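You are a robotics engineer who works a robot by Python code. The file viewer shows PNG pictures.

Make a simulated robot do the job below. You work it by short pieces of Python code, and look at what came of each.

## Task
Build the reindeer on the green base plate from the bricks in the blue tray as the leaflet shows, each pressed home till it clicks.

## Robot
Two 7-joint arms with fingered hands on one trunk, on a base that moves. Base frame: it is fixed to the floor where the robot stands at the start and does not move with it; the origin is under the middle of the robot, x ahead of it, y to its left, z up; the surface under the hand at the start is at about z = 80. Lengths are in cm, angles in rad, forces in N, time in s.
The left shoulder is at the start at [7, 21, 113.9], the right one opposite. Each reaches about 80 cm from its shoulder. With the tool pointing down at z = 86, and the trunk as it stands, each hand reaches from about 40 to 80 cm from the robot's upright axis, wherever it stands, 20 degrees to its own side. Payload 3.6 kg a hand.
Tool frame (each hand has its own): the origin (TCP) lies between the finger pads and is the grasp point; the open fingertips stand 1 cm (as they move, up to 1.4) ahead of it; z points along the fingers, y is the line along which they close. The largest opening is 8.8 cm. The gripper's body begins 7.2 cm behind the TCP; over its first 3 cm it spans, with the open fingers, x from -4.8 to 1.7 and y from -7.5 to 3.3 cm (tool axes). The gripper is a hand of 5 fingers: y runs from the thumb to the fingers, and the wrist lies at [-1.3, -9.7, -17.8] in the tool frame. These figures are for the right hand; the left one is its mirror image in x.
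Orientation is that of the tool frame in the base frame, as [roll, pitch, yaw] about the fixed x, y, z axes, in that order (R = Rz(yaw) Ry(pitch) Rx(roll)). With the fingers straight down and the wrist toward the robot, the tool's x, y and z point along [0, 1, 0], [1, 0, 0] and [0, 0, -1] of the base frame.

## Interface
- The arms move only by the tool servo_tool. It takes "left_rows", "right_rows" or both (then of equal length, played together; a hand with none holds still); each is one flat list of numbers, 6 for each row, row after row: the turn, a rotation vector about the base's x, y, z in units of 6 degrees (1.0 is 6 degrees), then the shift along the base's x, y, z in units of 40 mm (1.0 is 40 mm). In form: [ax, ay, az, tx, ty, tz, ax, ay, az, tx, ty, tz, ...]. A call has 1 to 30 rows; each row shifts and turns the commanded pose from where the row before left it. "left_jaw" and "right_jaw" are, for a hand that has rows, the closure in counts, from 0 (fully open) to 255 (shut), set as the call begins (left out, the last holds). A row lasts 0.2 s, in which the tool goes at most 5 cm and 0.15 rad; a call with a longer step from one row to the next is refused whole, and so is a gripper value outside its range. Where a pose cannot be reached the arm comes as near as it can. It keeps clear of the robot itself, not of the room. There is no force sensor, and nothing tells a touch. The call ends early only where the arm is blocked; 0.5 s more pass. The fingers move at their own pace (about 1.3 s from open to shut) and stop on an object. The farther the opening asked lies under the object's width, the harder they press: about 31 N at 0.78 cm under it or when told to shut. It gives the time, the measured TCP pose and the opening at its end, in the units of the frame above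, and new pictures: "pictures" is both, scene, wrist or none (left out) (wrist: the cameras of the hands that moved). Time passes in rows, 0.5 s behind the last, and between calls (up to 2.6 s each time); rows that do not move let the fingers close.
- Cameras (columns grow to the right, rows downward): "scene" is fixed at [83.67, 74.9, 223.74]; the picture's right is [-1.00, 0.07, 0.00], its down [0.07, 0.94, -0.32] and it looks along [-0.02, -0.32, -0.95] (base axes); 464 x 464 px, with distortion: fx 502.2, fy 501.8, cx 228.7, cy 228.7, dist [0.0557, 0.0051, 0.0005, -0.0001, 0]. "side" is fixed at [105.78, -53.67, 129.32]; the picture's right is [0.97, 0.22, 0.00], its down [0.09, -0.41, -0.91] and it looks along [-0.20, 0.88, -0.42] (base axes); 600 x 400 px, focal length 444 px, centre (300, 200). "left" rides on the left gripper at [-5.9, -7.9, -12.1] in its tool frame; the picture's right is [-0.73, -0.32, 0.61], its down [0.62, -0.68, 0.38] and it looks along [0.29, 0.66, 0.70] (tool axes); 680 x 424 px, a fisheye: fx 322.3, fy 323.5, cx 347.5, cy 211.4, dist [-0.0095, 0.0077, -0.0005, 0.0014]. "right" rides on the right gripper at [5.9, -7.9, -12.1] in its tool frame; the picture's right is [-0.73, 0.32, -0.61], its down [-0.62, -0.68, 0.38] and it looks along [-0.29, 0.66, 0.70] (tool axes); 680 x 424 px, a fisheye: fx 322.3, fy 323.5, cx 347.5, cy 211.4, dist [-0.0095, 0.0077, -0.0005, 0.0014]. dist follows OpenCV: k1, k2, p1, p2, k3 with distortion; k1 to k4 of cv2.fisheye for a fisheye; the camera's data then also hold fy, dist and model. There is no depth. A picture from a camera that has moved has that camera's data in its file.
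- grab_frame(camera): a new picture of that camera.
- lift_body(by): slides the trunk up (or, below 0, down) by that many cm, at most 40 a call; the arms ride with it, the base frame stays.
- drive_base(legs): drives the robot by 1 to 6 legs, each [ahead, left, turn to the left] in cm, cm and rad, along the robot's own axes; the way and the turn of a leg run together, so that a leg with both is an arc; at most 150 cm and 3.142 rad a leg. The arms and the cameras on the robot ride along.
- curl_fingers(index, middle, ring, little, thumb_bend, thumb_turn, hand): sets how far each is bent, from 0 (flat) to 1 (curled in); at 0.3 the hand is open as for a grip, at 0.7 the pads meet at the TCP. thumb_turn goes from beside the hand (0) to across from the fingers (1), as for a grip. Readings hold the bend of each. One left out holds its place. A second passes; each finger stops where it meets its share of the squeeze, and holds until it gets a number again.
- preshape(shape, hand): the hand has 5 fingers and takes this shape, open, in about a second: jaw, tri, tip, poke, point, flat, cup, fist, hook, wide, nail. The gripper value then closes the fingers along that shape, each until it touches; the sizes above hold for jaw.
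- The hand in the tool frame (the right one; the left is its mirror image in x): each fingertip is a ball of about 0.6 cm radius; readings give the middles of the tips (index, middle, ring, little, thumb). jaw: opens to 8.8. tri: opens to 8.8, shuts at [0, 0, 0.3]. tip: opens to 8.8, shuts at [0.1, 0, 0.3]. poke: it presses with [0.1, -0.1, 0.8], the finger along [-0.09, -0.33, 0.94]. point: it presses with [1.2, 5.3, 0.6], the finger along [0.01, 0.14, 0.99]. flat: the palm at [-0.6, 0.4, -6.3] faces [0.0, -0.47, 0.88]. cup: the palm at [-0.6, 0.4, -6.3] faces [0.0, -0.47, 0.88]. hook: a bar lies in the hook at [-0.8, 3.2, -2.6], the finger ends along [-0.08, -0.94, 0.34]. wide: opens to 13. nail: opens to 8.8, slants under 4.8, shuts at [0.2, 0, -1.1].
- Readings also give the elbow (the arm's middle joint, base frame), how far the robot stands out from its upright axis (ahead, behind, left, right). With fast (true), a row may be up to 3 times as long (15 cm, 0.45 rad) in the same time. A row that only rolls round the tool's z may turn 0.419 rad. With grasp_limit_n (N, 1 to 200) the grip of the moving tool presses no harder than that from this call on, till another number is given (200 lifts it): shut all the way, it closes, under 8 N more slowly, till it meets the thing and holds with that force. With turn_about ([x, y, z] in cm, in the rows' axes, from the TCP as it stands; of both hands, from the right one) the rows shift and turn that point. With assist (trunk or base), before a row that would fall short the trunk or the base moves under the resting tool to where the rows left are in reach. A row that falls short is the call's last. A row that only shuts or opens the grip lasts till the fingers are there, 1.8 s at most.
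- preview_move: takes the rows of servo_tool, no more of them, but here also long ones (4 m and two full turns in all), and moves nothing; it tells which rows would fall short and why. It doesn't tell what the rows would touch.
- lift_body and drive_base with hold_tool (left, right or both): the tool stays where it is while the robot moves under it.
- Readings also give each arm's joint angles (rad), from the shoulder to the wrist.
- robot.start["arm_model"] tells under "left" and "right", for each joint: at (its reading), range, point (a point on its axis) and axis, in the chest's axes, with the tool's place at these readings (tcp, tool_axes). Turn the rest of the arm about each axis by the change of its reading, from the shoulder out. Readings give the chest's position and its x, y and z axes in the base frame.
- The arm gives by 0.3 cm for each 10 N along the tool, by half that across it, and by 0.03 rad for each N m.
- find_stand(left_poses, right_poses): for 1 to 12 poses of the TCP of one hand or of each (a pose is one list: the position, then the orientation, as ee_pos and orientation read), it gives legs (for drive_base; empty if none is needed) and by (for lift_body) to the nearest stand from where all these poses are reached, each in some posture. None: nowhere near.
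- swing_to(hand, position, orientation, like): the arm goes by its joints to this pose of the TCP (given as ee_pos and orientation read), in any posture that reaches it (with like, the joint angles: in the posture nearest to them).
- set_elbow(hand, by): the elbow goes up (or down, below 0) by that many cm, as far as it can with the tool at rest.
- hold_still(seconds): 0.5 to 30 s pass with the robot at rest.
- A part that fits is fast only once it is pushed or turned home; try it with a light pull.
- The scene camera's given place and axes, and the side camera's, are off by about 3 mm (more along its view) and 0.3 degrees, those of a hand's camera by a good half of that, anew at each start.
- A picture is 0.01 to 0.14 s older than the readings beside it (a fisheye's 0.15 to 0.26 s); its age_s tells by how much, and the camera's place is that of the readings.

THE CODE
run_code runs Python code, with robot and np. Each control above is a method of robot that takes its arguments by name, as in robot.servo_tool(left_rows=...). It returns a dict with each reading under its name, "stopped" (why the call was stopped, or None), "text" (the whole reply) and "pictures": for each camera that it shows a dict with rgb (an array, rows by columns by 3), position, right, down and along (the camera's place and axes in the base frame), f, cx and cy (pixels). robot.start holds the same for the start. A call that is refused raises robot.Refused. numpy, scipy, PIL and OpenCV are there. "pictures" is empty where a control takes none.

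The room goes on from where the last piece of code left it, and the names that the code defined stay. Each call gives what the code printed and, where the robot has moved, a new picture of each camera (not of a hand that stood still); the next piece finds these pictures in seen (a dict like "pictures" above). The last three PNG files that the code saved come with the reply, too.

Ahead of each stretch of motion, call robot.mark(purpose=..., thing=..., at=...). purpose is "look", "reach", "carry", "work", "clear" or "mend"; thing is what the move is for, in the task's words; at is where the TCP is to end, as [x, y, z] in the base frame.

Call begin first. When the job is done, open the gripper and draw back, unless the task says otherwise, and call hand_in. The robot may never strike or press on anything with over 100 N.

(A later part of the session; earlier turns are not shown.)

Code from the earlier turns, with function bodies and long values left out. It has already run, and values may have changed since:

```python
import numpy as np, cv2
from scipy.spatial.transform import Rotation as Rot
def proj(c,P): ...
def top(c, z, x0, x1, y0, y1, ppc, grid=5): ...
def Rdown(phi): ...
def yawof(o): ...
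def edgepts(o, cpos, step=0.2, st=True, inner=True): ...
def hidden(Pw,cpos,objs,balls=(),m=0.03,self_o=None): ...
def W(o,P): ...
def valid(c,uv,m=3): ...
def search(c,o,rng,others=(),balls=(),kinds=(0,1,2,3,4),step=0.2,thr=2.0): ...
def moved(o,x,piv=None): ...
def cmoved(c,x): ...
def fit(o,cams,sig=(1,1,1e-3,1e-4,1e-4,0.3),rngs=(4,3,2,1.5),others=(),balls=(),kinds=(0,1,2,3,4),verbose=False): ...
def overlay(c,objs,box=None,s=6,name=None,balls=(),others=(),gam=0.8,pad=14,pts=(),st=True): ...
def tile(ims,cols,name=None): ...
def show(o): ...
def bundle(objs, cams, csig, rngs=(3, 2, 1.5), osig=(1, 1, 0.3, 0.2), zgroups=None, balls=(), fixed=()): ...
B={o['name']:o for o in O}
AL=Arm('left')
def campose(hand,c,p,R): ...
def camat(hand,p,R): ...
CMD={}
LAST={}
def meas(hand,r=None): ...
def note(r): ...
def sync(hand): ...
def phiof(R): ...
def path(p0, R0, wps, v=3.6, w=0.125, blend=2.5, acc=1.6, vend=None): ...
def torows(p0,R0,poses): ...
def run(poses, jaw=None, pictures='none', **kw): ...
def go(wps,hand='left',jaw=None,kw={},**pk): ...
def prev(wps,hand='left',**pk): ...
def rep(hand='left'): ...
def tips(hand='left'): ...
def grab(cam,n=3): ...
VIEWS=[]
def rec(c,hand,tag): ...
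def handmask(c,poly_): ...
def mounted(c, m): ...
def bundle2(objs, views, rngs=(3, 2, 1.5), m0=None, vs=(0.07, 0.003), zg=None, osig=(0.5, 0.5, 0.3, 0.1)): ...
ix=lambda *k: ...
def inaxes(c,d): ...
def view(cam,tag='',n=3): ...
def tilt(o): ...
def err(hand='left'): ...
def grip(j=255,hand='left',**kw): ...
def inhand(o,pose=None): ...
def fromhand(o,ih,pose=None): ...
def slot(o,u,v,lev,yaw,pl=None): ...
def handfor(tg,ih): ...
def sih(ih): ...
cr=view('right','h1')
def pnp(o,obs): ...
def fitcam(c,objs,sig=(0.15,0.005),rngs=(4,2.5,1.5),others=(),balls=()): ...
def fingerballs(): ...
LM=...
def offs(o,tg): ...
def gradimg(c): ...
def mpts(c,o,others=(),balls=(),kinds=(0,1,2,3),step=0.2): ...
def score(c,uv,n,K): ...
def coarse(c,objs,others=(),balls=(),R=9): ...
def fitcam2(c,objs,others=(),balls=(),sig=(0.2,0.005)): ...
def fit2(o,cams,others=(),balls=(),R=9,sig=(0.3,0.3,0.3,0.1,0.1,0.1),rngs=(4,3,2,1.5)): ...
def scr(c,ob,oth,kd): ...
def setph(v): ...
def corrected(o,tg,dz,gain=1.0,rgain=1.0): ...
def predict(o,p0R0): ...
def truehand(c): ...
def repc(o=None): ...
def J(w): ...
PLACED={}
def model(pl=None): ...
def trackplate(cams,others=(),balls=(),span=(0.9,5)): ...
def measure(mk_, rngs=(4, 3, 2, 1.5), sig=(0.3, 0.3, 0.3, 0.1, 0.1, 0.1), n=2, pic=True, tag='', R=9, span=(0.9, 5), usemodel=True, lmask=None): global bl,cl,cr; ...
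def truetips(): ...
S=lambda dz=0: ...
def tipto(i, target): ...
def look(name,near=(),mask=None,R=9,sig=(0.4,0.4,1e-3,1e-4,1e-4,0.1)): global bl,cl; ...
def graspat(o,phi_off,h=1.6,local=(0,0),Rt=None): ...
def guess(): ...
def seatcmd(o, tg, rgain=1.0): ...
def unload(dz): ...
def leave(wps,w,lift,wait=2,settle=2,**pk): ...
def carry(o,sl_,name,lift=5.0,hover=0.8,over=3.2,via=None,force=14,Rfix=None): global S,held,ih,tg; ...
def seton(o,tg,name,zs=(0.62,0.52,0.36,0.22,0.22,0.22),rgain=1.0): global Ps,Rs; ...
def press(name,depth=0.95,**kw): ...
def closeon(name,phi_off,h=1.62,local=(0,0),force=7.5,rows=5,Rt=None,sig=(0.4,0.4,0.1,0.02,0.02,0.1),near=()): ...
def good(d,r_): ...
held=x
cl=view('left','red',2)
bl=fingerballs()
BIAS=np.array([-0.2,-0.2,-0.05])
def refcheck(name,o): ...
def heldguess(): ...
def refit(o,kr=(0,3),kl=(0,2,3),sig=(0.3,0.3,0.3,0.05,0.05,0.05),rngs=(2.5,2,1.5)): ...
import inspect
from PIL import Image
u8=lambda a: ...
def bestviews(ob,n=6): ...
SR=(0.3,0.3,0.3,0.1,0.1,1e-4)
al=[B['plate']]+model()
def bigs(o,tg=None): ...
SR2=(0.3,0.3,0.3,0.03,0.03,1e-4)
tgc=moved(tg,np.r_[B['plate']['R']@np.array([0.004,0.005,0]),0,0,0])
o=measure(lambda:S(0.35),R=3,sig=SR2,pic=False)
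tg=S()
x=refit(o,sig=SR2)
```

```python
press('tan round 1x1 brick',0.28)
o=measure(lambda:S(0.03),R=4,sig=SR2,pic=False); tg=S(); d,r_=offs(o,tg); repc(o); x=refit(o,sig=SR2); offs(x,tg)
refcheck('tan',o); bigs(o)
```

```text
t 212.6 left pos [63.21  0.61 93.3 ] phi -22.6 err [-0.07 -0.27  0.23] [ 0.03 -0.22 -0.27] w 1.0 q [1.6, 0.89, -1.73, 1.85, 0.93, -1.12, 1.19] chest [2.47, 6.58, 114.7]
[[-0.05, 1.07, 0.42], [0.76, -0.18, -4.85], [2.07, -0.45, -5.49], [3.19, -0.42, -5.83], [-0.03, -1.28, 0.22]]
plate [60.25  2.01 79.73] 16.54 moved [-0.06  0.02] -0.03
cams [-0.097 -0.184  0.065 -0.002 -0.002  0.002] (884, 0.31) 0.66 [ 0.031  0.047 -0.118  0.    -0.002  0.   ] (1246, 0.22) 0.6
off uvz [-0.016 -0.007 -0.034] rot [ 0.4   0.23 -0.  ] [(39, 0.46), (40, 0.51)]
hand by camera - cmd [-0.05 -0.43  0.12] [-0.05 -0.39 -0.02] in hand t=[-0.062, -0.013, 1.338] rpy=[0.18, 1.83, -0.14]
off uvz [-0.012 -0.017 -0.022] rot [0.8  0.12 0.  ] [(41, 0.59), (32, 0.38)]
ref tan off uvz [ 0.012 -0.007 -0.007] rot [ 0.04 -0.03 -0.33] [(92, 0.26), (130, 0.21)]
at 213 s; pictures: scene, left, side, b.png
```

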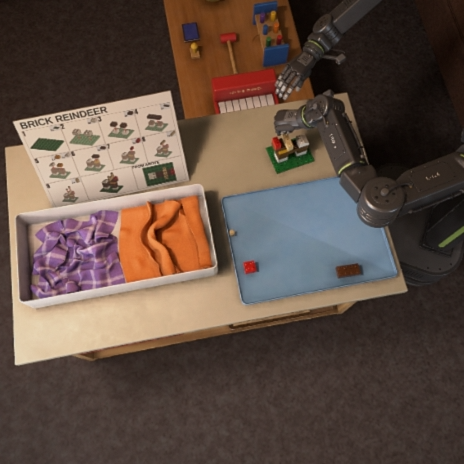

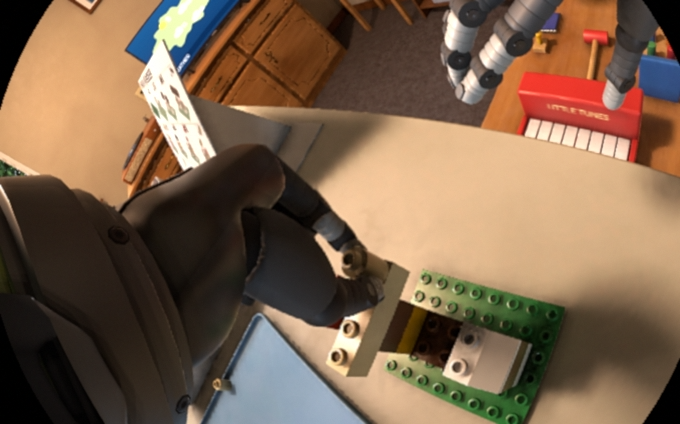

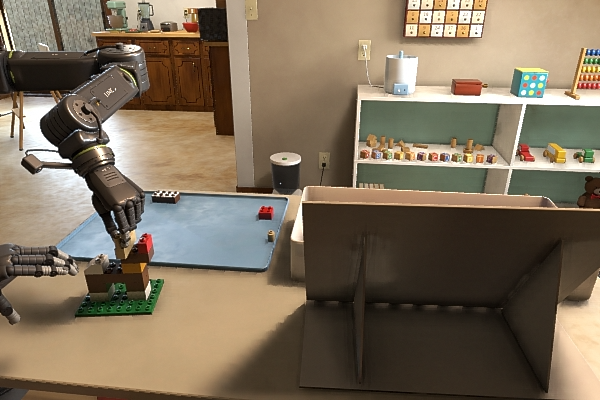

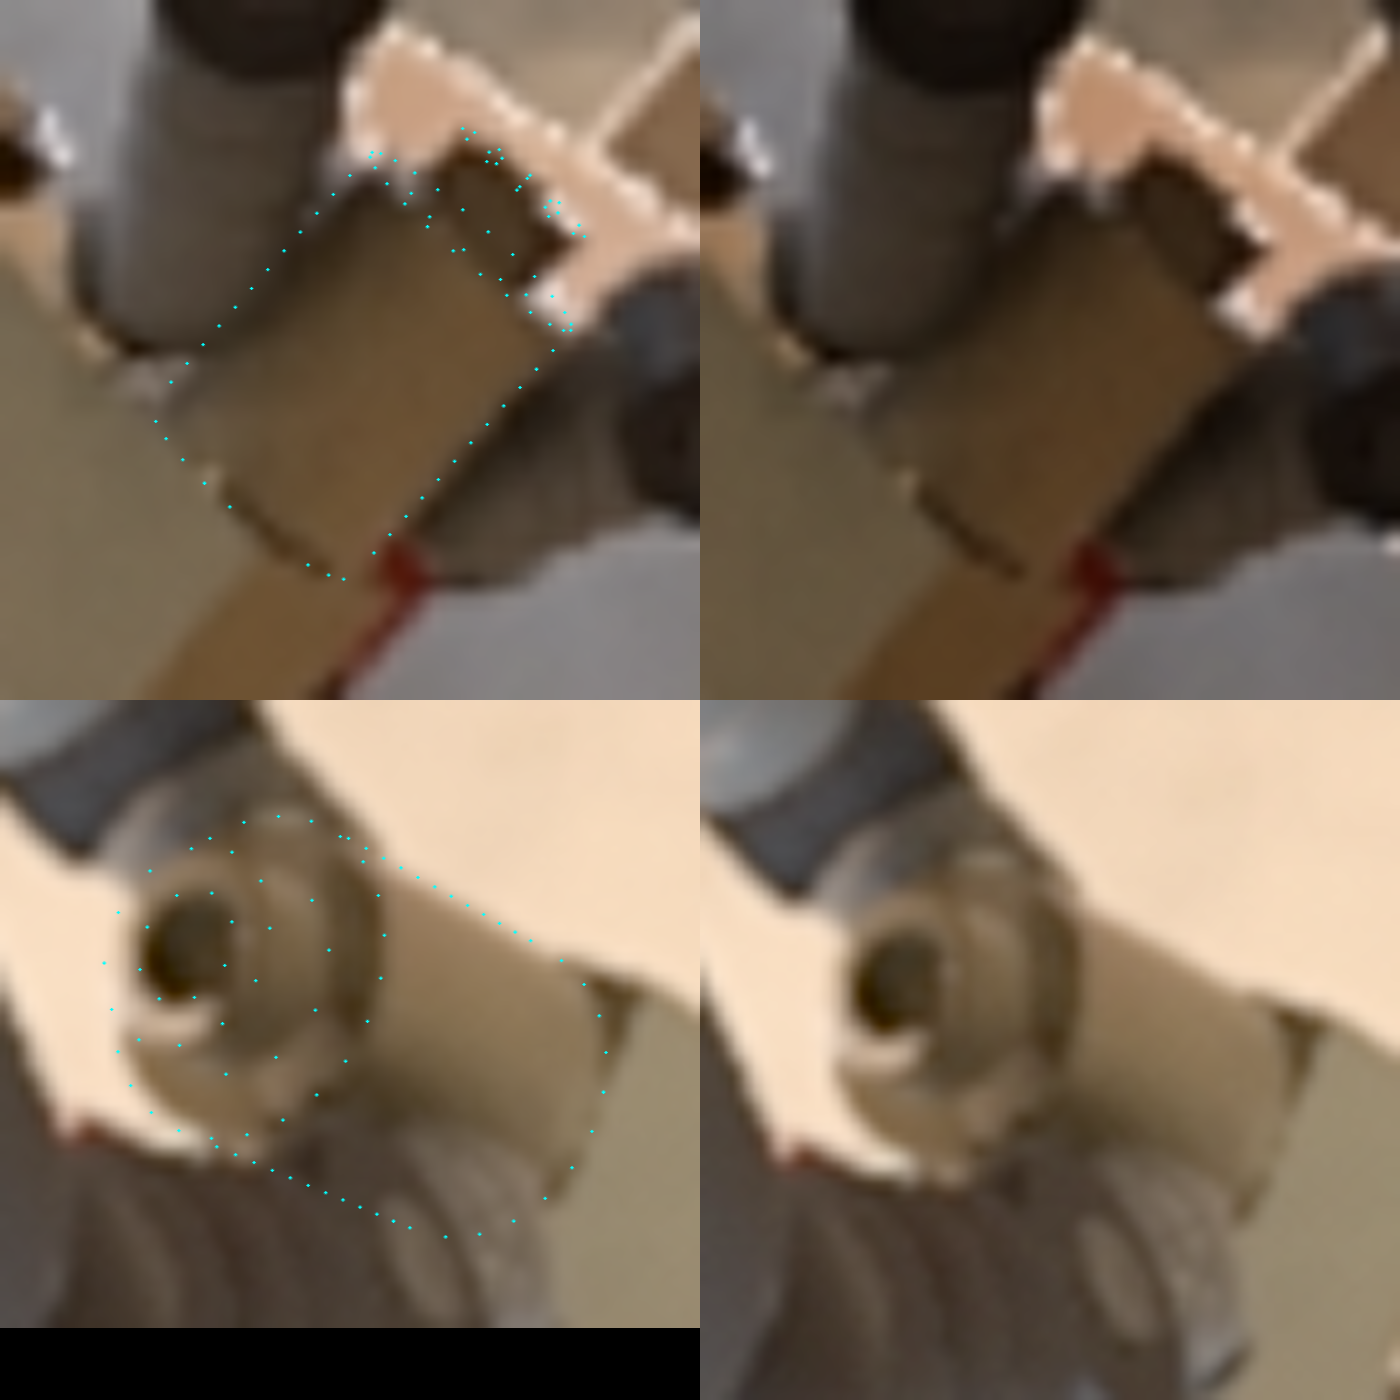

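```python
PLACED['r1']=(held,2.4,-2.4,6,-39)
Rt=lambda phi,a:Rdown(phi)@Rot.from_euler('y',a,degrees=True).as_matrix()
P,R=CMD['left']
for phi,a in [(-83,15),(-83,20),(-83,25),(-83,30),(-83,35),(-75,20),(-75,25)]:
    Pg=B['r2']['t']+[0.3,0.2,1.6]
    wps=[(P+[0,0,3.2],R),(np.array([67,9,96]),Rt(-40,a*0.3)),(Pg+[-1.5,0,6],Rt(phi,a)),(Pg,Rt(phi,a))]
    ps=path(P,R,wps,acc=1.2,blend=2.0,vend=0.7)
    r=robot.preview_move(left_rows=torows(P,R,ps)); print(phi,a,len(ps),r['text'][:420].replace('\n',' | '))
cs=view('scene','',8); sd=view('side','',8)
Image.fromarray(u8(top(cs,81.0,76,90,20,35,50,grid=1))).save('a.png')
```

```text
-83 15 16 left hand would fall short: row 13, 14, 15 (row 13: the arm is stretched; short by 1.5 cm and 0.0 rad; no clear posture reaches the last pose from here; it does with the base 10.0 cm ahead and 0.0 to the left; it does with the tool turned by [0.401, -0.332, 0.105] rad about the base axes; with assist the robot looks for a place from which the rows are in reach) | left fingertips at the last pose, as now bent (base fram
-83 20 16 left hand would fall short: row 15 (row 15: the arm is stretched; short by 1.2 cm and 0.0 rad; the last pose is in reach with the trunk moved by -5.0 cm; with assist the robot looks for a place from which the rows are in reach) | left fingertips at the last pose, as now bent (base frame): [[81.1, 26.6, 81.2], [79.8, 27.6, 86.4], [80.9, 27.9, 87.4], [81.7, 28.1, 88.1], [80.8, 28.7, 81.3]]
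-83 25 16 every row is in reach | left fingertips at the last pose, as now bent (base frame): [[81.1, 26.5, 81.1], [79.4, 27.5, 86.2], [80.4, 27.8, 87.4], [81.1, 28.0, 88.2], [80.8, 28.7, 81.3]]
-83 30 16 every row is in reach | left fingertips at the last pose, as now bent (base frame): [[81.2, 26.5, 81.2], [79.0, 27.5, 86.1], [79.9, 27.8, 87.3], [80.5, 28.0, 88.2], [80.8, 28.7, 81.3]]
-83 35 17 every row is in reach | left fingertips at the last pose, as now bent (base frame): [[81.1, 26.5, 81.2], [78.6, 27.4, 85.9], [79.3, 27.7, 87.2], [79.9, 27.9, 88.1], [80.8, 28.7, 81.3]]
-75 20 16 every row is in reach | left fingertips at the last pose, as now bent (base frame): [[81.2, 26.6, 81.2], [79.8, 27.5, 86.4], [80.8, 27.9, 87.4], [81.6, 28.3, 88.1], [80.6, 28.7, 81.3]]
-75 25 16 every row is in reach | left fingertips at the last pose, as now bent (base frame): [[81.3, 26.6, 81.1], [79.4, 27.3, 86.2], [80.3, 27.8, 87.4], [81.0, 28.1, 88.2], [80.6, 28.7, 81.3]]
at 213 s; pictures: scene, side, a.png
```

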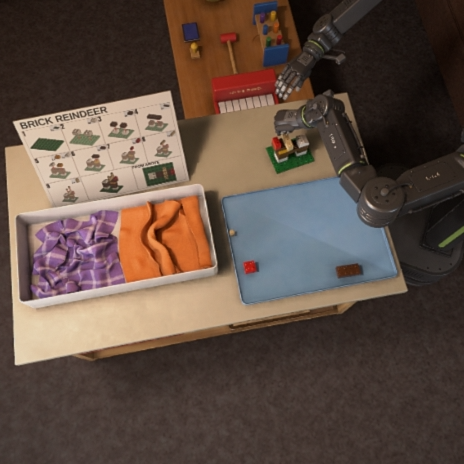

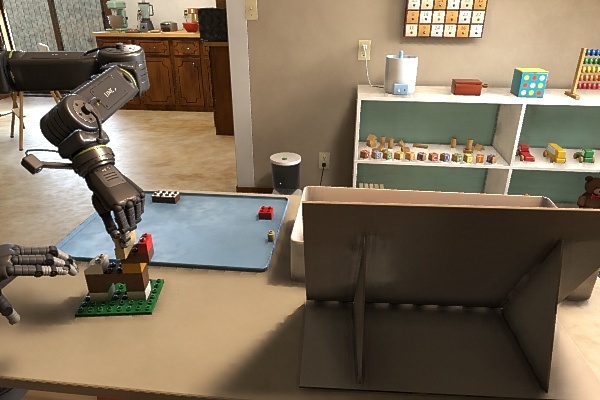

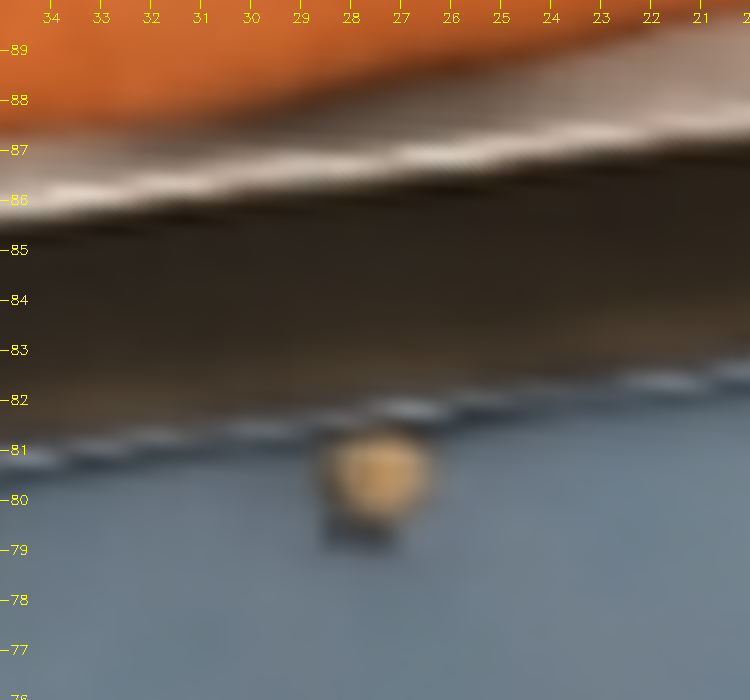

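```python
CP=np.array([-0.02,-0.03,0.38]); R2=Rt(-82,27)
Pg=B['r2']['t']+[0,0,1.25]-R2@CP+[0.0,0.15,0]
robot.mark(purpose='clear',thing='tan round 1x1 brick',at=(CMD['left'][0]+[0,0,3.5]).tolist())
unload(0.24); rep()
Ph=Pg+[-0.1,0,2.6]
robot.mark(purpose='reach',thing='second tan round 1x1 brick',at=Pg.tolist())
leave([(np.array([67,9,96]),Rt(-40,8)),(Pg+[-1.5,-0.5,6],R2),(Ph,R2)],3.1,3.4,wait=2,settle=3)
B['r2']['R']=Rot.from_euler('z',-82,degrees=True).as_matrix()
o=look('r2',sig=(0.4,0.4,0.08,1e-4,1e-4,1e-4)); print(sih(inhand(o,truehand(cl)))); repc()
tt=truetips()[[0,4]]; print('tips in brick frame',((tt-o['t'])@o['R']).round(2))
```

```text
t 213.2 left pos [63.23  0.62 93.35] phi -22.6 err [-0.05 -0.26  0.04] [ 0.03 -0.22 -0.27] w 1.0 q [1.6, 0.89, -1.72, 1.85, 0.94, -1.12, 1.18] chest [2.49, 6.57, 114.69]
t 219.5 left pos [80.31 27.39 84.11] phi -81.9 err [ 0.02 -0.21 -0.05] [ 0.15 -0.14  0.15] w 2.9 q [1.22, 1.02, -1.47, 0.77, 2.29, -0.79, -1.8] chest [2.62, 6.62, 114.64]
[[0.12, 2.25, 0.4], [0.66, -0.3, -3.93], [2.07, -0.61, -4.71], [2.97, -0.67, -5.24], [0.0, -2.17, 0.2]]
r2 t=[80.921, 27.258, 80.012] rpy=[0.0, -0.0, -82.0] [(56, 0.5)] was [80.54 27.5  79.96] -82.0
in hand t=[-1.465, 0.325, 3.861] rpy=[-26.94, -0.1, -0.0]
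hand by camera - cmd [ 0.15 -0.09 -0.04] [0.08 0.07 0.05] 
tips in brick frame [[ 1.93 -0.15  3.8 ]
 [-2.49 -0.35  3.93]]
at 220 s; pictures: scene, left, side, a.png
```

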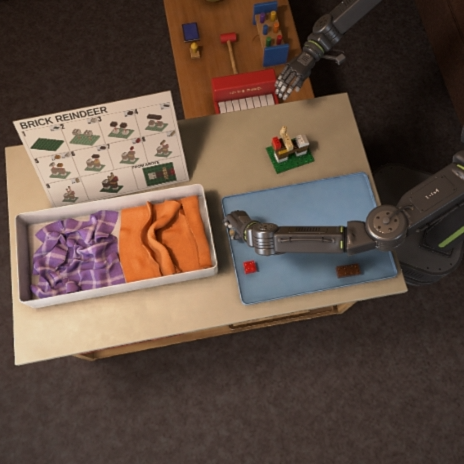

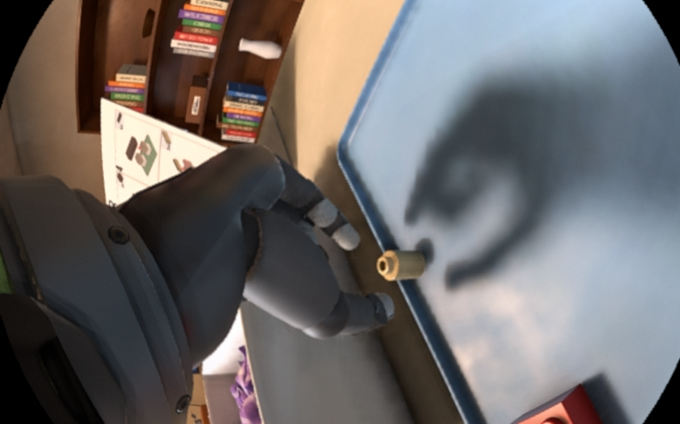

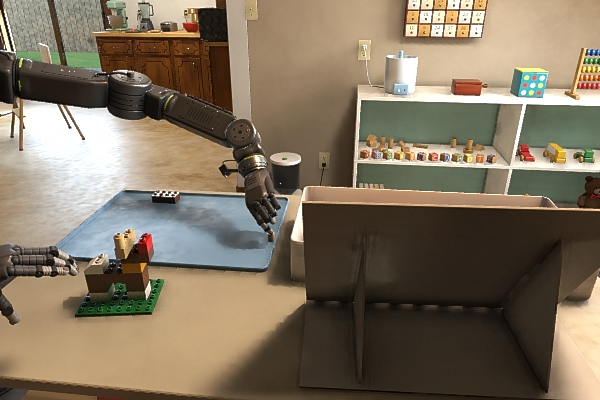

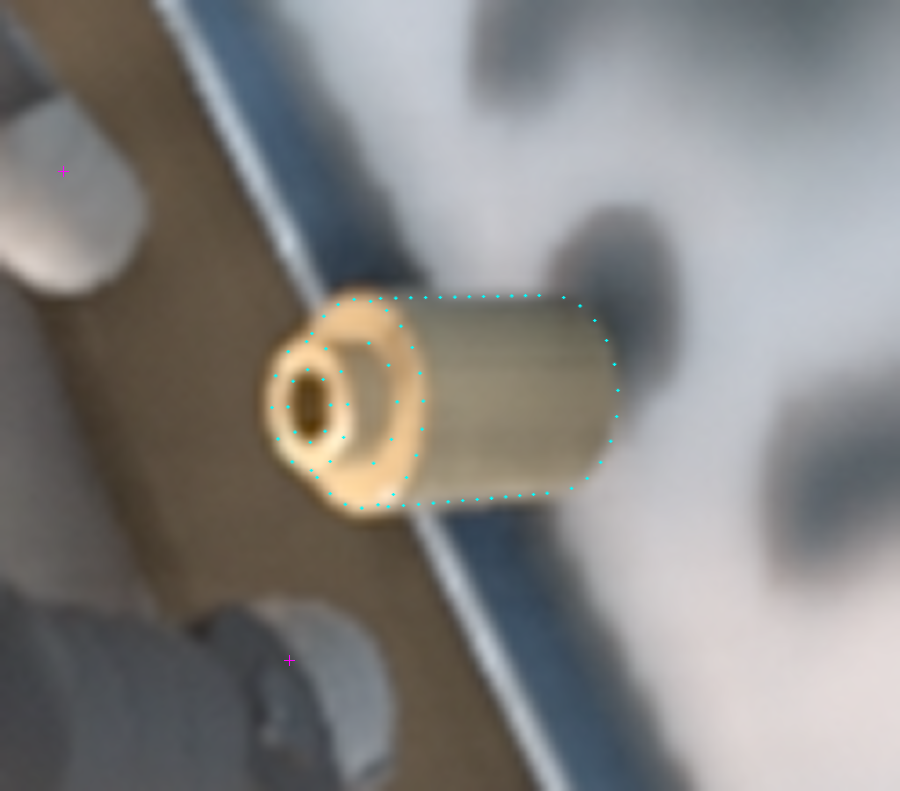

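```python
for i in (95,97,98):
    c=dict(VIEWS[i]); c['mask']=LM
    x=fit2(B['r2'],[c],(),(),9,(1,1,1,1e-4,1e-4,1e-4)); print(i,show(x))
x=fit(o,[cl],sig=(1,1,1,1e-4,1e-4,1e-4),balls=bl); print('now',show(x))
sd=view('side','',10); print(sd['position'])
tt=truetips()[[0,4]]
im=overlay(sd,[B['r2']],box=(252,205,292,250),s=20,pts=tt,gam=0.7); 
im2=cv2.resize(u8(255*(sd['rgb'][205:250,252:292]/255)**0.7),(800,900),interpolation=cv2.INTER_CUBIC)
tile([im,im2],2,'a.png')
Image.fromarray(u8(top(cl,80.95,70,88,13,40,35,grid=1))).save('b.png')
print(tt,proj(sd,tt),proj(sd,np.array([B['r2']['t']+[0,0,1],o['t']+[0,0,1]])))
```

```text
95 r2 t=[80.4, 27.677, 80.174] rpy=[0.0, -0.0, -82.0] [(58, 0.25)]
97 r2 t=[80.428, 27.598, 80.127] rpy=[0.0, -0.0, -82.0] [(54, 0.29)]
98 r2 t=[80.378, 27.536, 80.118] rpy=[0.0, -0.0, -82.0] [(53, 0.32)]
now r2 t=[80.676, 27.407, 80.249] rpy=[0.0, -0.0, -82.0] [(56, 0.3)]
[105.99657862 -54.12619044 129.2904058 ]
[[81.03832868 25.32377203 83.81325074]
 [80.22390396 29.67238452 83.94394798]] [[269.46810175 230.00099843]
 [271.53599274 219.87274083]] [[270.47833573 236.52390165]
 [271.83106629 237.04524393]]
at 220 s; pictures: a.png, b.png
```

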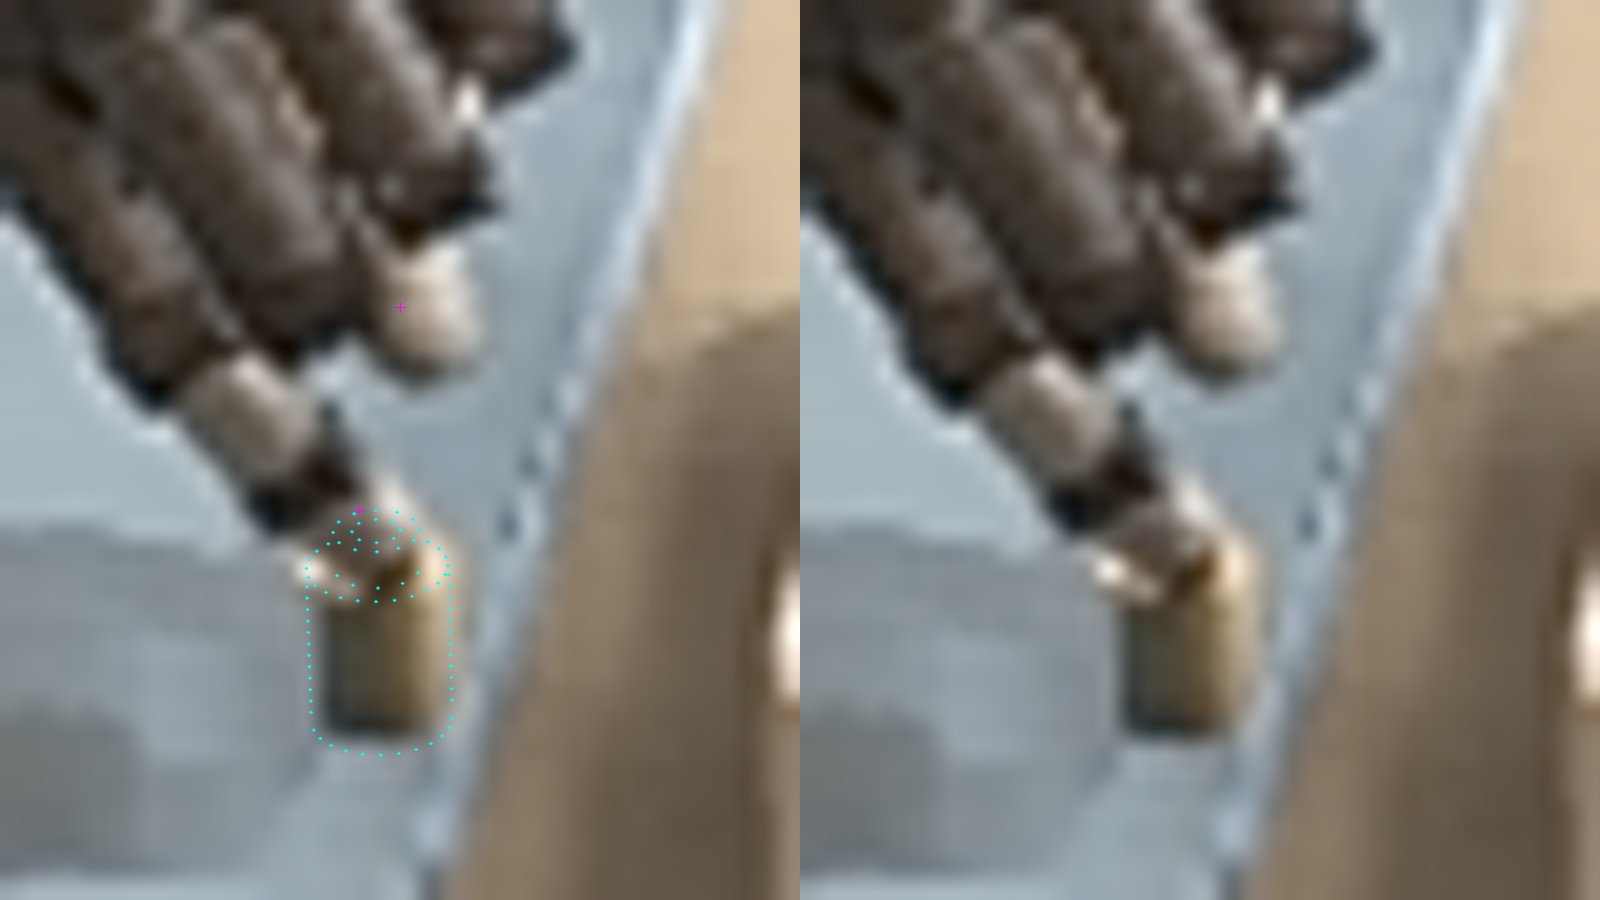

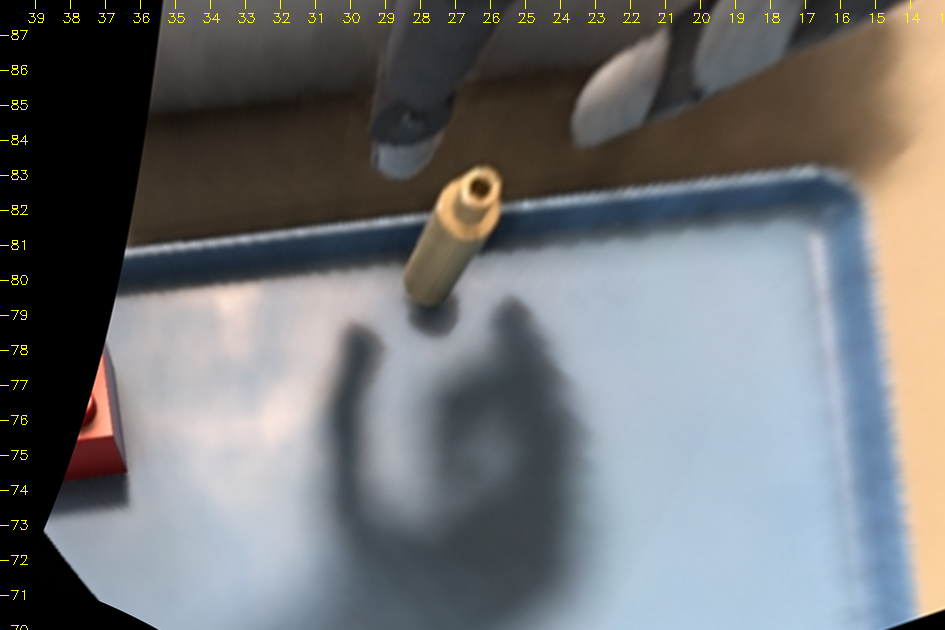

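```python
P0,Rg=CMD['left']
Pg=P0+0.13*Rg[:,1]+[0.0,0,-2.48]
robot.mark(purpose='reach',thing='second tan round 1x1 brick',at=Pg.tolist())
run({'left':[(Pg+[0,0,2.48*k],Rg) for k in (0.8,0.52,0.27,0.1,0,0,0)]}); rep(); print(LAST['left_fingertips'],LAST['left_width'])
B['r2']=moved(o,np.array([-0.07,0.04,0.08,0,0,0]))
o=look('r2',sig=(0.4,0.4,0.03,1e-4,1e-4,1e-4)); repc()
tt=truetips()[[0,4]]; print('tips in brick frame',((tt-o['t'])@o['R']).round(2))
x=fit(o,[cl],sig=(1,1,1,1e-4,1e-4,1e-4),balls=bl); print('free',show(x),((tt-x['t'])@x['R']).round(2))
sd=view('side','',10)
r2s=dict(o); r2s['t']=np.array([80.6,27.5,79.98])
im=overlay(sd,[r2s],box=(252,210,292,255),s=20,pts=tt,gam=0.7); 
im2=cv2.resize(u8(255*(sd['rgb'][210:255,252:292]/255)**0.7),(800,900),interpolation=cv2.INTER_CUBIC)
tile([im,im2],2,'b.png')
```

```text
t 221.1 left pos [80.46 27.23 81.55] phi -81.9 err [ 0.15 -0.24 -0.13] [ 0.05 -0.15  0.09] w 2.87 q [1.15, 0.97, -1.42, 0.69, 2.32, -0.79, -1.87] chest [2.63, 6.62, 114.64]
[[0.12, 2.25, 0.4], [0.66, -0.3, -3.93], [2.07, -0.61, -4.71], [2.97, -0.67, -5.24], [0.0, -2.17, 0.2]] 2.87
r2 t=[80.853, 27.363, 80.097] rpy=[0.0, -0.0, -82.0] [(54, 0.42)] was [80.85 27.3  80.09] -82.0
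hand by camera - cmd [ 0.1  -0.15 -0.13] [ 0.08 -0.06  0.1 ] 
tips in brick frame [[ 2.23 -0.15  1.14]
 [-2.19 -0.36  1.27]]
free r2 t=[80.752, 27.419, 80.172] rpy=[0.0, -0.0, -82.0] [(54, 0.43)] [[ 2.3  -0.06  1.07]
 [-2.12 -0.26  1.2 ]]
at 221 s; pictures: scene, left, side, a.png, b.png
```

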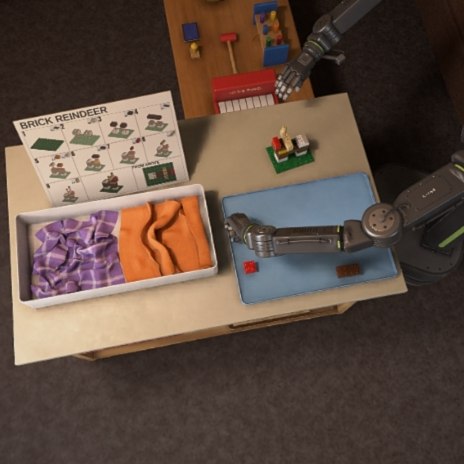

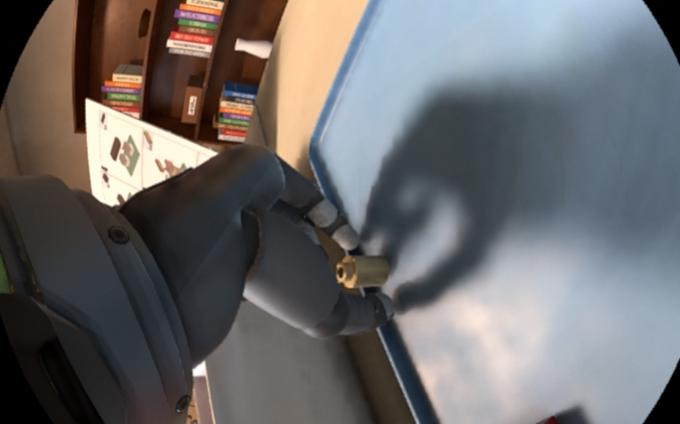

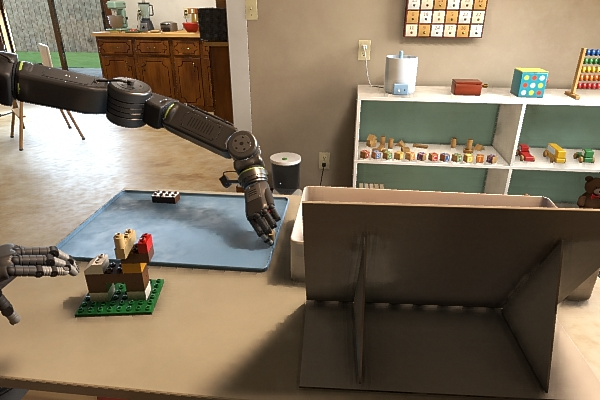

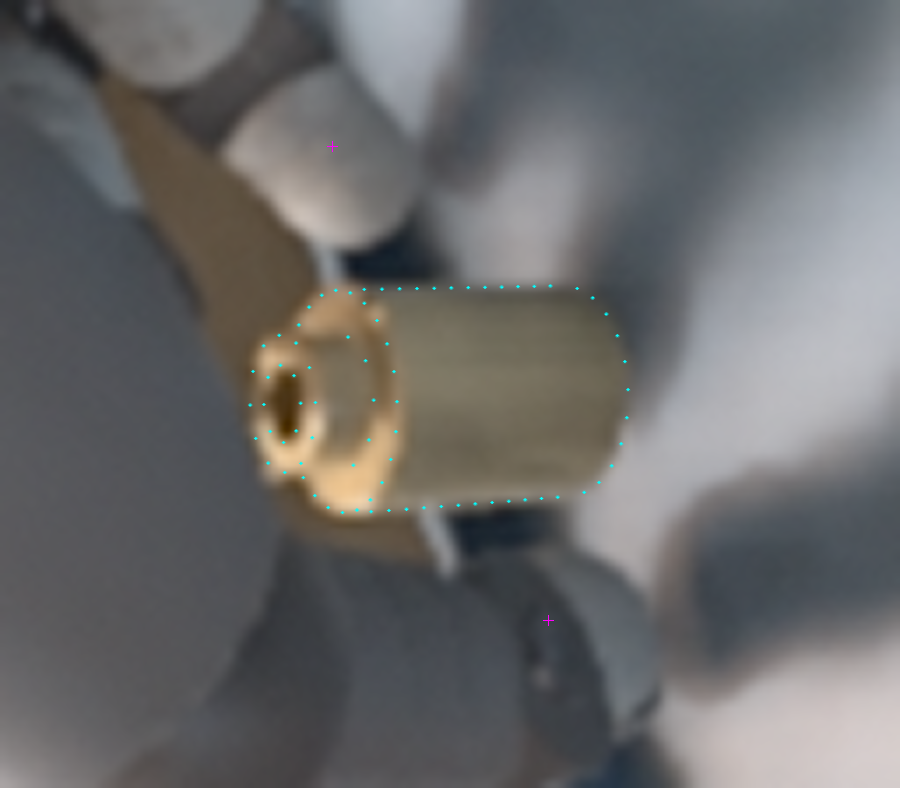

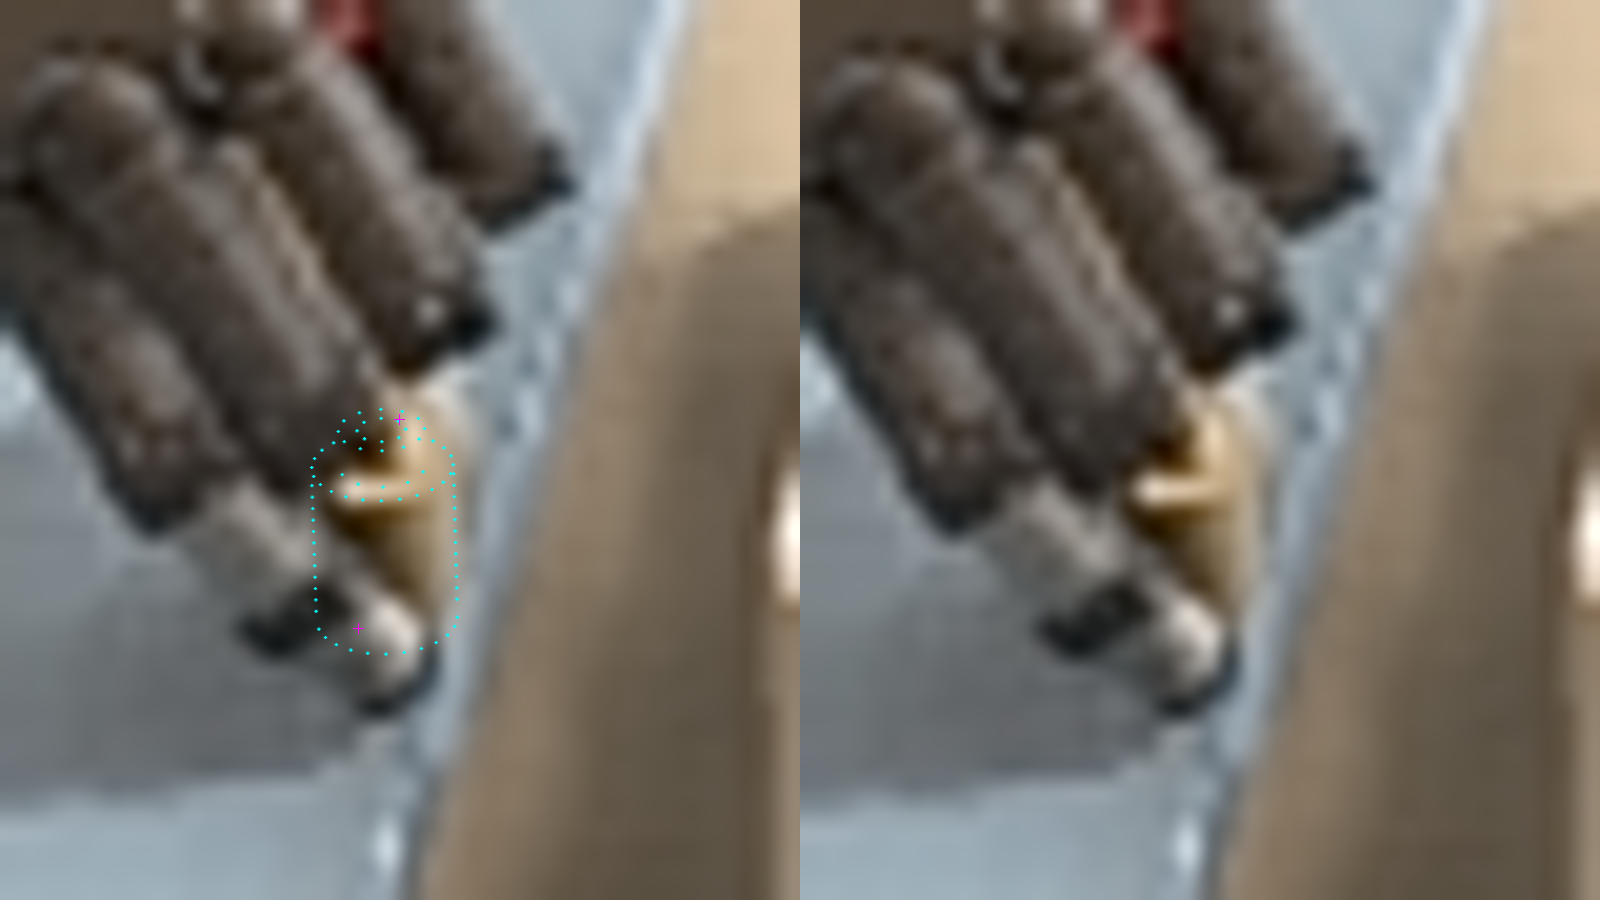

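```python
B['r2']=o
P0,Rg=CMD['left']; Pg=P0+[0,0,0.12]
run({'left':[(Pg,Rg)]*5},{'left':255},grasp_limit_n=6.0); rep(); print(LAST['left_fingertips'],LAST['left_width'])
o=look('r2',sig=(0.4,0.4,0.05,0.05,0.05,1e-4)); print(sih(inhand(o,truehand(cl))))
tt=truetips()[[0,4]]; print('tips in brick frame',((tt-o['t'])@o['R']).round(2))
sd=view('side','',10)
im2=cv2.resize(u8(255*(sd['rgb'][210:255,252:292]/255)**0.7),(800,900),interpolation=cv2.INTER_CUBIC); Image.fromarray(im2).save('b.png')
```

```text
t 222.6 left pos [80.41 27.28 81.77] phi -81.9 err [ 0.1  -0.19 -0.03] [ 0.05 -0.15  0.09] w 1.4 q [1.16, 0.97, -1.42, 0.69, 2.32, -0.79, -1.87] chest [2.61, 6.62, 114.64]
[[-0.04, 1.24, 0.36], [0.74, -0.32, -4.34], [2.19, -0.64, -5.06], [2.94, -0.73, -5.41], [0.01, -1.18, 0.18]] 1.4
r2 t=[80.728, 27.107, 80.093] rpy=[0.4, 0.4, -82.0] [(30, 0.18)] was [80.85 27.36 80.1 ] -82.0
in hand t=[-0.359, 0.195, 1.574] rpy=[-26.63, 0.3, -0.28]
tips in brick frame [[ 1.04 -0.26  1.24]
 [-1.38 -0.3   1.4 ]]
at 223 s; pictures: scene, left, side, a.png, b.png
```

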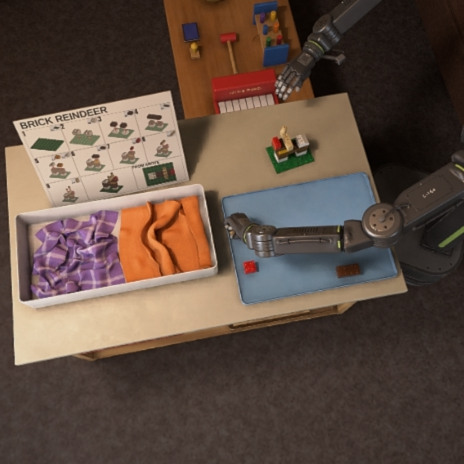

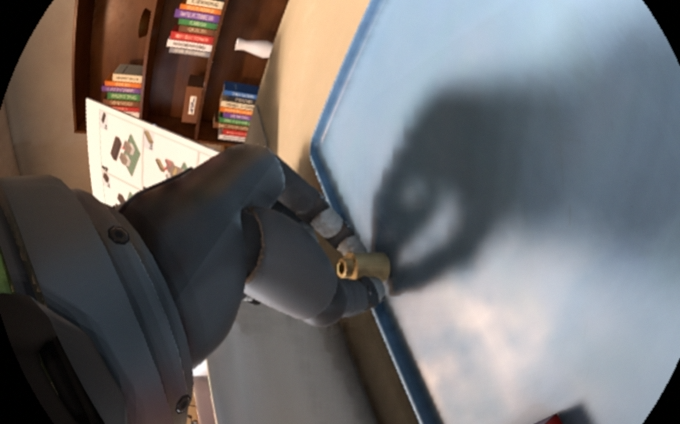

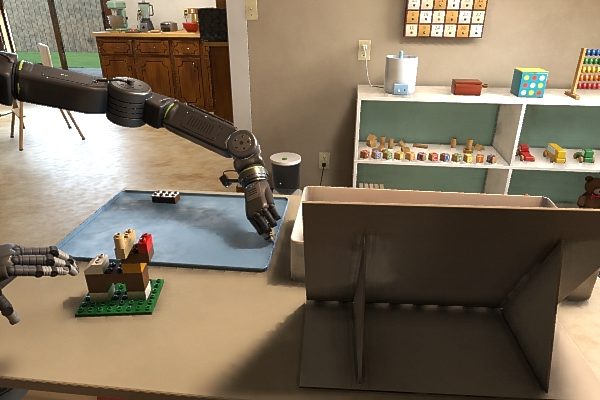

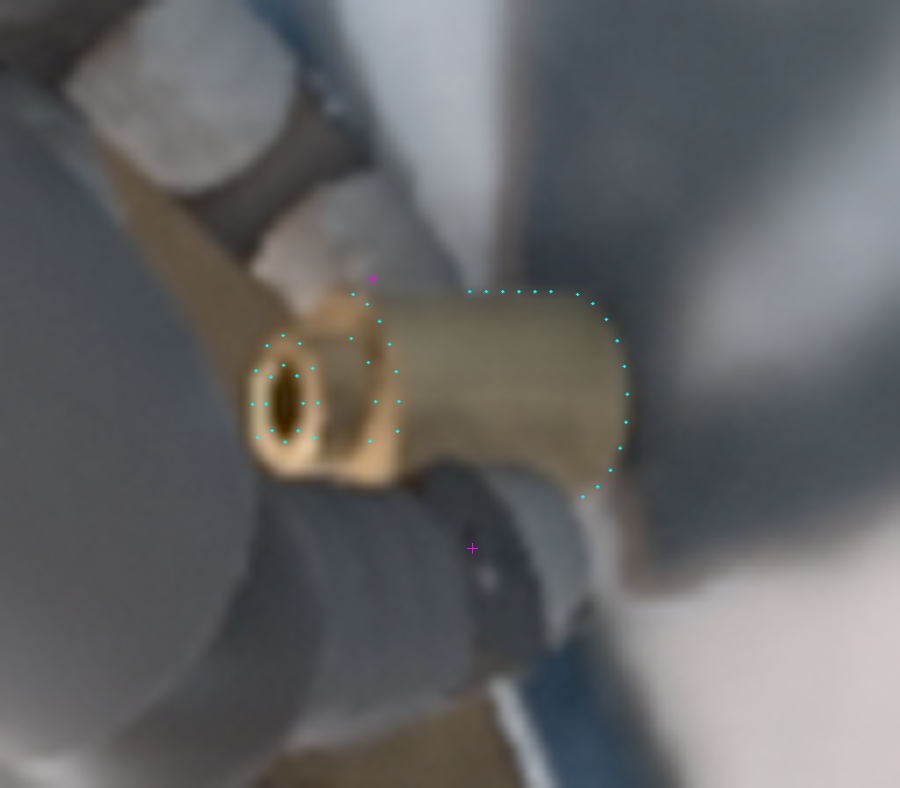

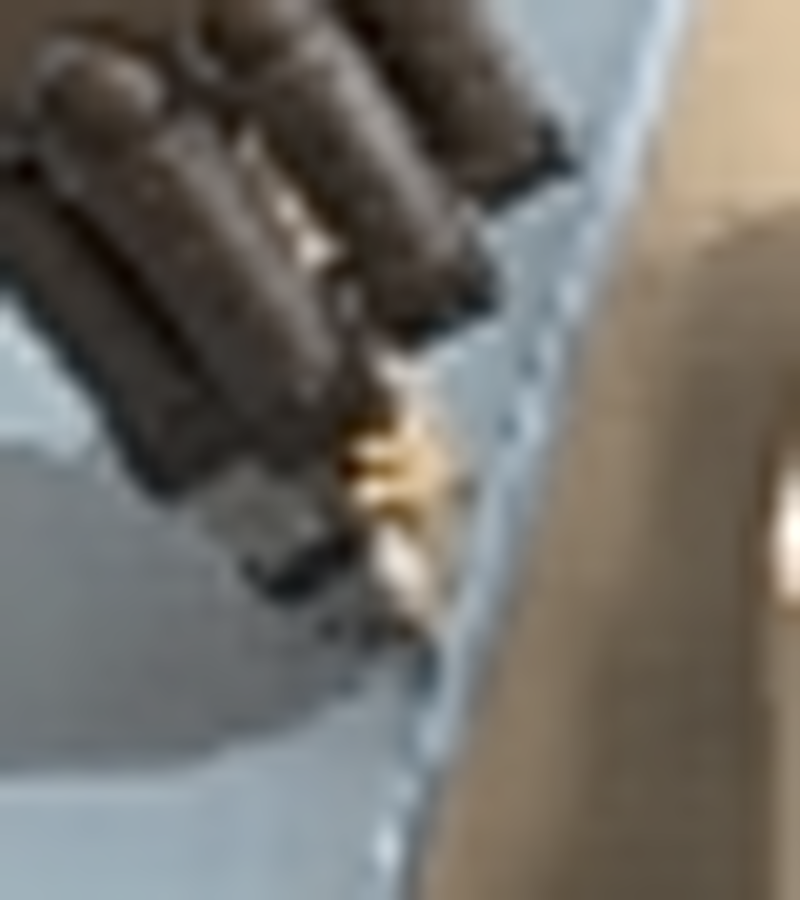

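```python
ih=inhand(o,truehand(cl)); p0,R0=CMD['left']
for phi in (-20,-28,-35,-42,-50):
    tg_=slot(o,2.4,2.4,6,phi-yawof(B['plate']))
    P,R=handfor(tg_,ih); P=P-BIAS
    ps=path(p0,R0,[(p0+[-0.3,0,5],R0),(P+[3,6,2.6],R),(P+[0,0,2.2],R),(P+[0,0,-0.3],R)],acc=1.2,blend=2.0,vend=0.7)
    r=robot.preview_move(left_rows=torows(p0,R0,ps)); print(phi,P.round(2),len(ps),r['text'][:700].replace('\n',' | '))
    print('   cam',(P+R@np.array([-5.9,-7.9,-12.1])).round(1),'wrist',(P+R@np.array([1.3,-9.7,-17.8])).round(1))
    try: print('   ',AL.best(P,R,np.array(LAST['chest position']),-0.435,np.array(LAST['left_joint angles'])))
    except Exception as e: print(e)
pr,Rr=meas('right'); print('right wrist',pr+Rr@np.array([-1.3,-9.7,-17.8]),'cam',cr['position'],'elbow',LAST['right_elbow'], 'tips',(np.array(LAST['right_fingertips'])@Rr.T+pr).round(1))
```

```text
-20 [61.74  4.9  93.5 ] 17 every row is in reach | left fingertips at the last pose, as now bent (base frame): [[62.8, 4.5, 92.9], [60.9, 3.6, 97.3], [61.0, 4.6, 98.6], [61.1, 5.2, 99.3], [60.6, 5.2, 93.0]]
   cam [ 50.6  -2.4 101.6] wrist [ 50.2   1.8 109.9]
    (np.float64(0.17572091120855582), array([  2.08231405,   0.5770008 ,  -2.38464938,   1.92094068,   1.02498225,  -1.23799909,   1.40328724,  45.96723937,  26.11394474, 125.63995692]), np.float64(21.02428294577929))
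-28 [61.7   4.95 93.5 ] 16 every row is in reach | left fingertips at the last pose, as now bent (base frame): [[62.7, 4.4, 92.9], [60.8, 3.8, 97.3], [60.9, 4.7, 98.6], [61.1, 5.3, 99.3], [60.7, 5.4, 93.0]]
   cam [ 49.7  -0.8 101.6] wrist [ 49.8   3.5 109.9]
    (np.float64(0.21739753800710093), array([  2.05996573,   0.66458057,  -2.34332671,   1.97215606,   0.92866817,  -1.19632246,   1.29063219,  45.99794904,  28.54832773, 124.52375161]), np.float64(22.20513376170843))
-35 [61.68  5.   93.5 ] 15 every row is in reach | left fingertips at the last pose, as now bent (base frame): [[62.7, 4.3, 92.9], [60.7, 4.0, 97.3], [60.9, 4.9, 98.6], [61.2, 5.5, 99.3], [60.7, 5.6, 93.0]]
   cam [ 49.    0.8 101.6] wrist [ 49.7   5.  109.9]
    (np.float64(0.2588097161670908), array([  2.02673822,   0.74793955,  -2.29267841,   2.00805255,   0.85745498,  -1.15491028,   1.17048736,  45.90095121,  30.78336156, 123.19487665]), np.float64(23.047539451641505))
-42 [61.66  5.05 93.5 ] 15 every row is in reach | left fingertips at the last pose, as now bent (base frame): [[62.5, 4.2, 92.9], [60.5, 4.1, 97.3], [60.9, 5.0, 98.6], [61.2, 5.6, 99.3], [60.8, 5.7, 93.0]]
   cam [ 48.6   2.4 101.6] wrist [ 49.8   6.5 109.9]
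    (np.float64(0.311776273821748), array([  1.9855152 ,   0.83026811,  -2.23488144,   2.03488878,   0.80637649,  -1.10194373,   1.03451824,  45.62668582,  32.93506502, 121.7438311 ]), np.float64(23.685107306100527))
-50 [61.64  5.1  93.5 ] 15 every row is in reach | left fingertips at the last pose, as now bent (base frame): [[62.4, 4.2, 92.9], [60.4, 4.3, 97.3], [60.9, 5.2, 98.5], [61.3, 5.7, 99.3], [60.9, 5.9, 93.0]]
   cam [ 48.3   4.3 101.6] wrist [ 50.1   8.2 109.9]
    (np.float64(0.3913384735982546), array([  1.93908439,   0.91498258,  -2.1728017 ,   2.05373702,   0.77965701,  -1.02238153,   0.86706056,  45.10538238,  35.11311544, 120.24448729]), np.float64(24.136810331166465))
right wrist [ 48.18433356 -26.80544143 101.14900746] cam [ 46.25758898 -18.48655706  97.29560211] elbow [24.26, -33.37, 117.02] tips [[ 62.   -9.2  94.8]
 [ 63.1 -10.2  94.8]
 [ 64.  -11.2  94.9]
 [ 64.2 -12.8  96.2]
 [ 56.8 -15.6  89.2]]
at 223 s; pictures: scene, side
```

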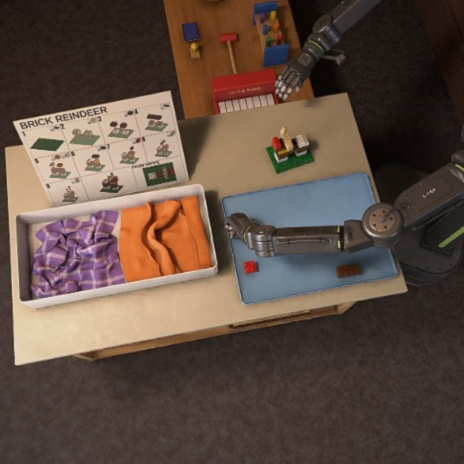

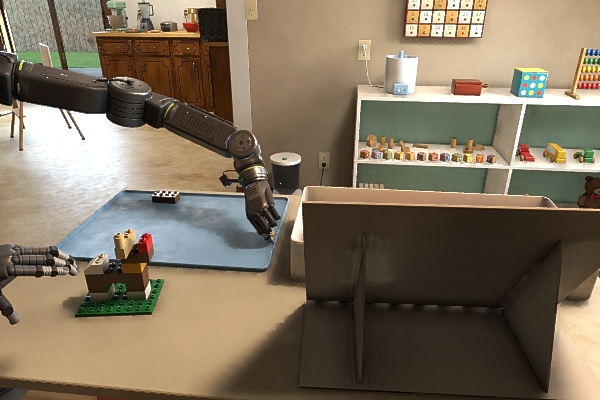

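```python
tg_=slot(o,2.4,2.4,6,-52); P,R=handfor(tg_,ih); P=P-BIAS
carry(o,(2.4,2.4,6,-52),'second tan round 1x1 brick',lift=5.0,hover=0.7,over=2.2,via=[(P+[3,6,2.6],R)],force=7)
o=measure(lambda:S(0.85),R=9,sig=SR,pic=True); tg=S(); d,r_=offs(o,tg); repc(o); x=refit(o,sig=SR2); offs(x,tg)
refcheck('tan',o); refcheck('r1',o); al=[B['plate']]+model(); bigs(o)
```

```text
t 226.9 left pos [61.74  4.75 94.25] phi -35.4 err [ 0.06 -0.25  0.05] [ 0.04  0.13 -0.09] w 1.18 q [1.84, 0.84, -2.03, 2.02, 0.8, -1.29, 1.03] chest [2.54, 6.49, 114.65]
[[-0.09, 1.1, 0.33], [0.67, -0.16, -5.01], [2.12, -0.5, -5.4], [3.12, -0.43, -5.87], [-0.15, -1.2, 0.2]]
plate [60.27  2.   79.73] 16.55 moved [ 0.01 -0.01] 0.01
cams [-0.139 -0.207 -0.211 -0.001 -0.004  0.004] (1130, 0.33) 0.64 [ 0.012  0.047 -0.11   0.    -0.002 -0.   ] (1341, 0.23) 0.59
off uvz [-1.031 -0.304  1.41 ] rot [-1.48  1.27  0.  ] [(33, 0.34), (45, 0.5)]
hand by camera - cmd [-0.03 -0.37 -0.09] [-0.08 -0.14  0.05] in hand t=[-0.877, -0.421, 0.469] rpy=[-28.56, 0.09, -0.21]
off uvz [-1.015 -0.311  1.409] rot [-1.99  1.6  -0.  ] [(33, 0.4), (37, 0.44)]
ref tan off uvz [ 0.03   0.005 -0.009] rot [ 0.11 -0.04 -0.37] [(110, 0.26), (137, 0.25)]
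ref r1 off uvz [ 0.025 -0.019 -0.026] rot [ 0.03 -0.01  0.02] [(55, 0.53), (53, 0.44)]
at 227 s; pictures: scene, left, side, a.png, b.png
```

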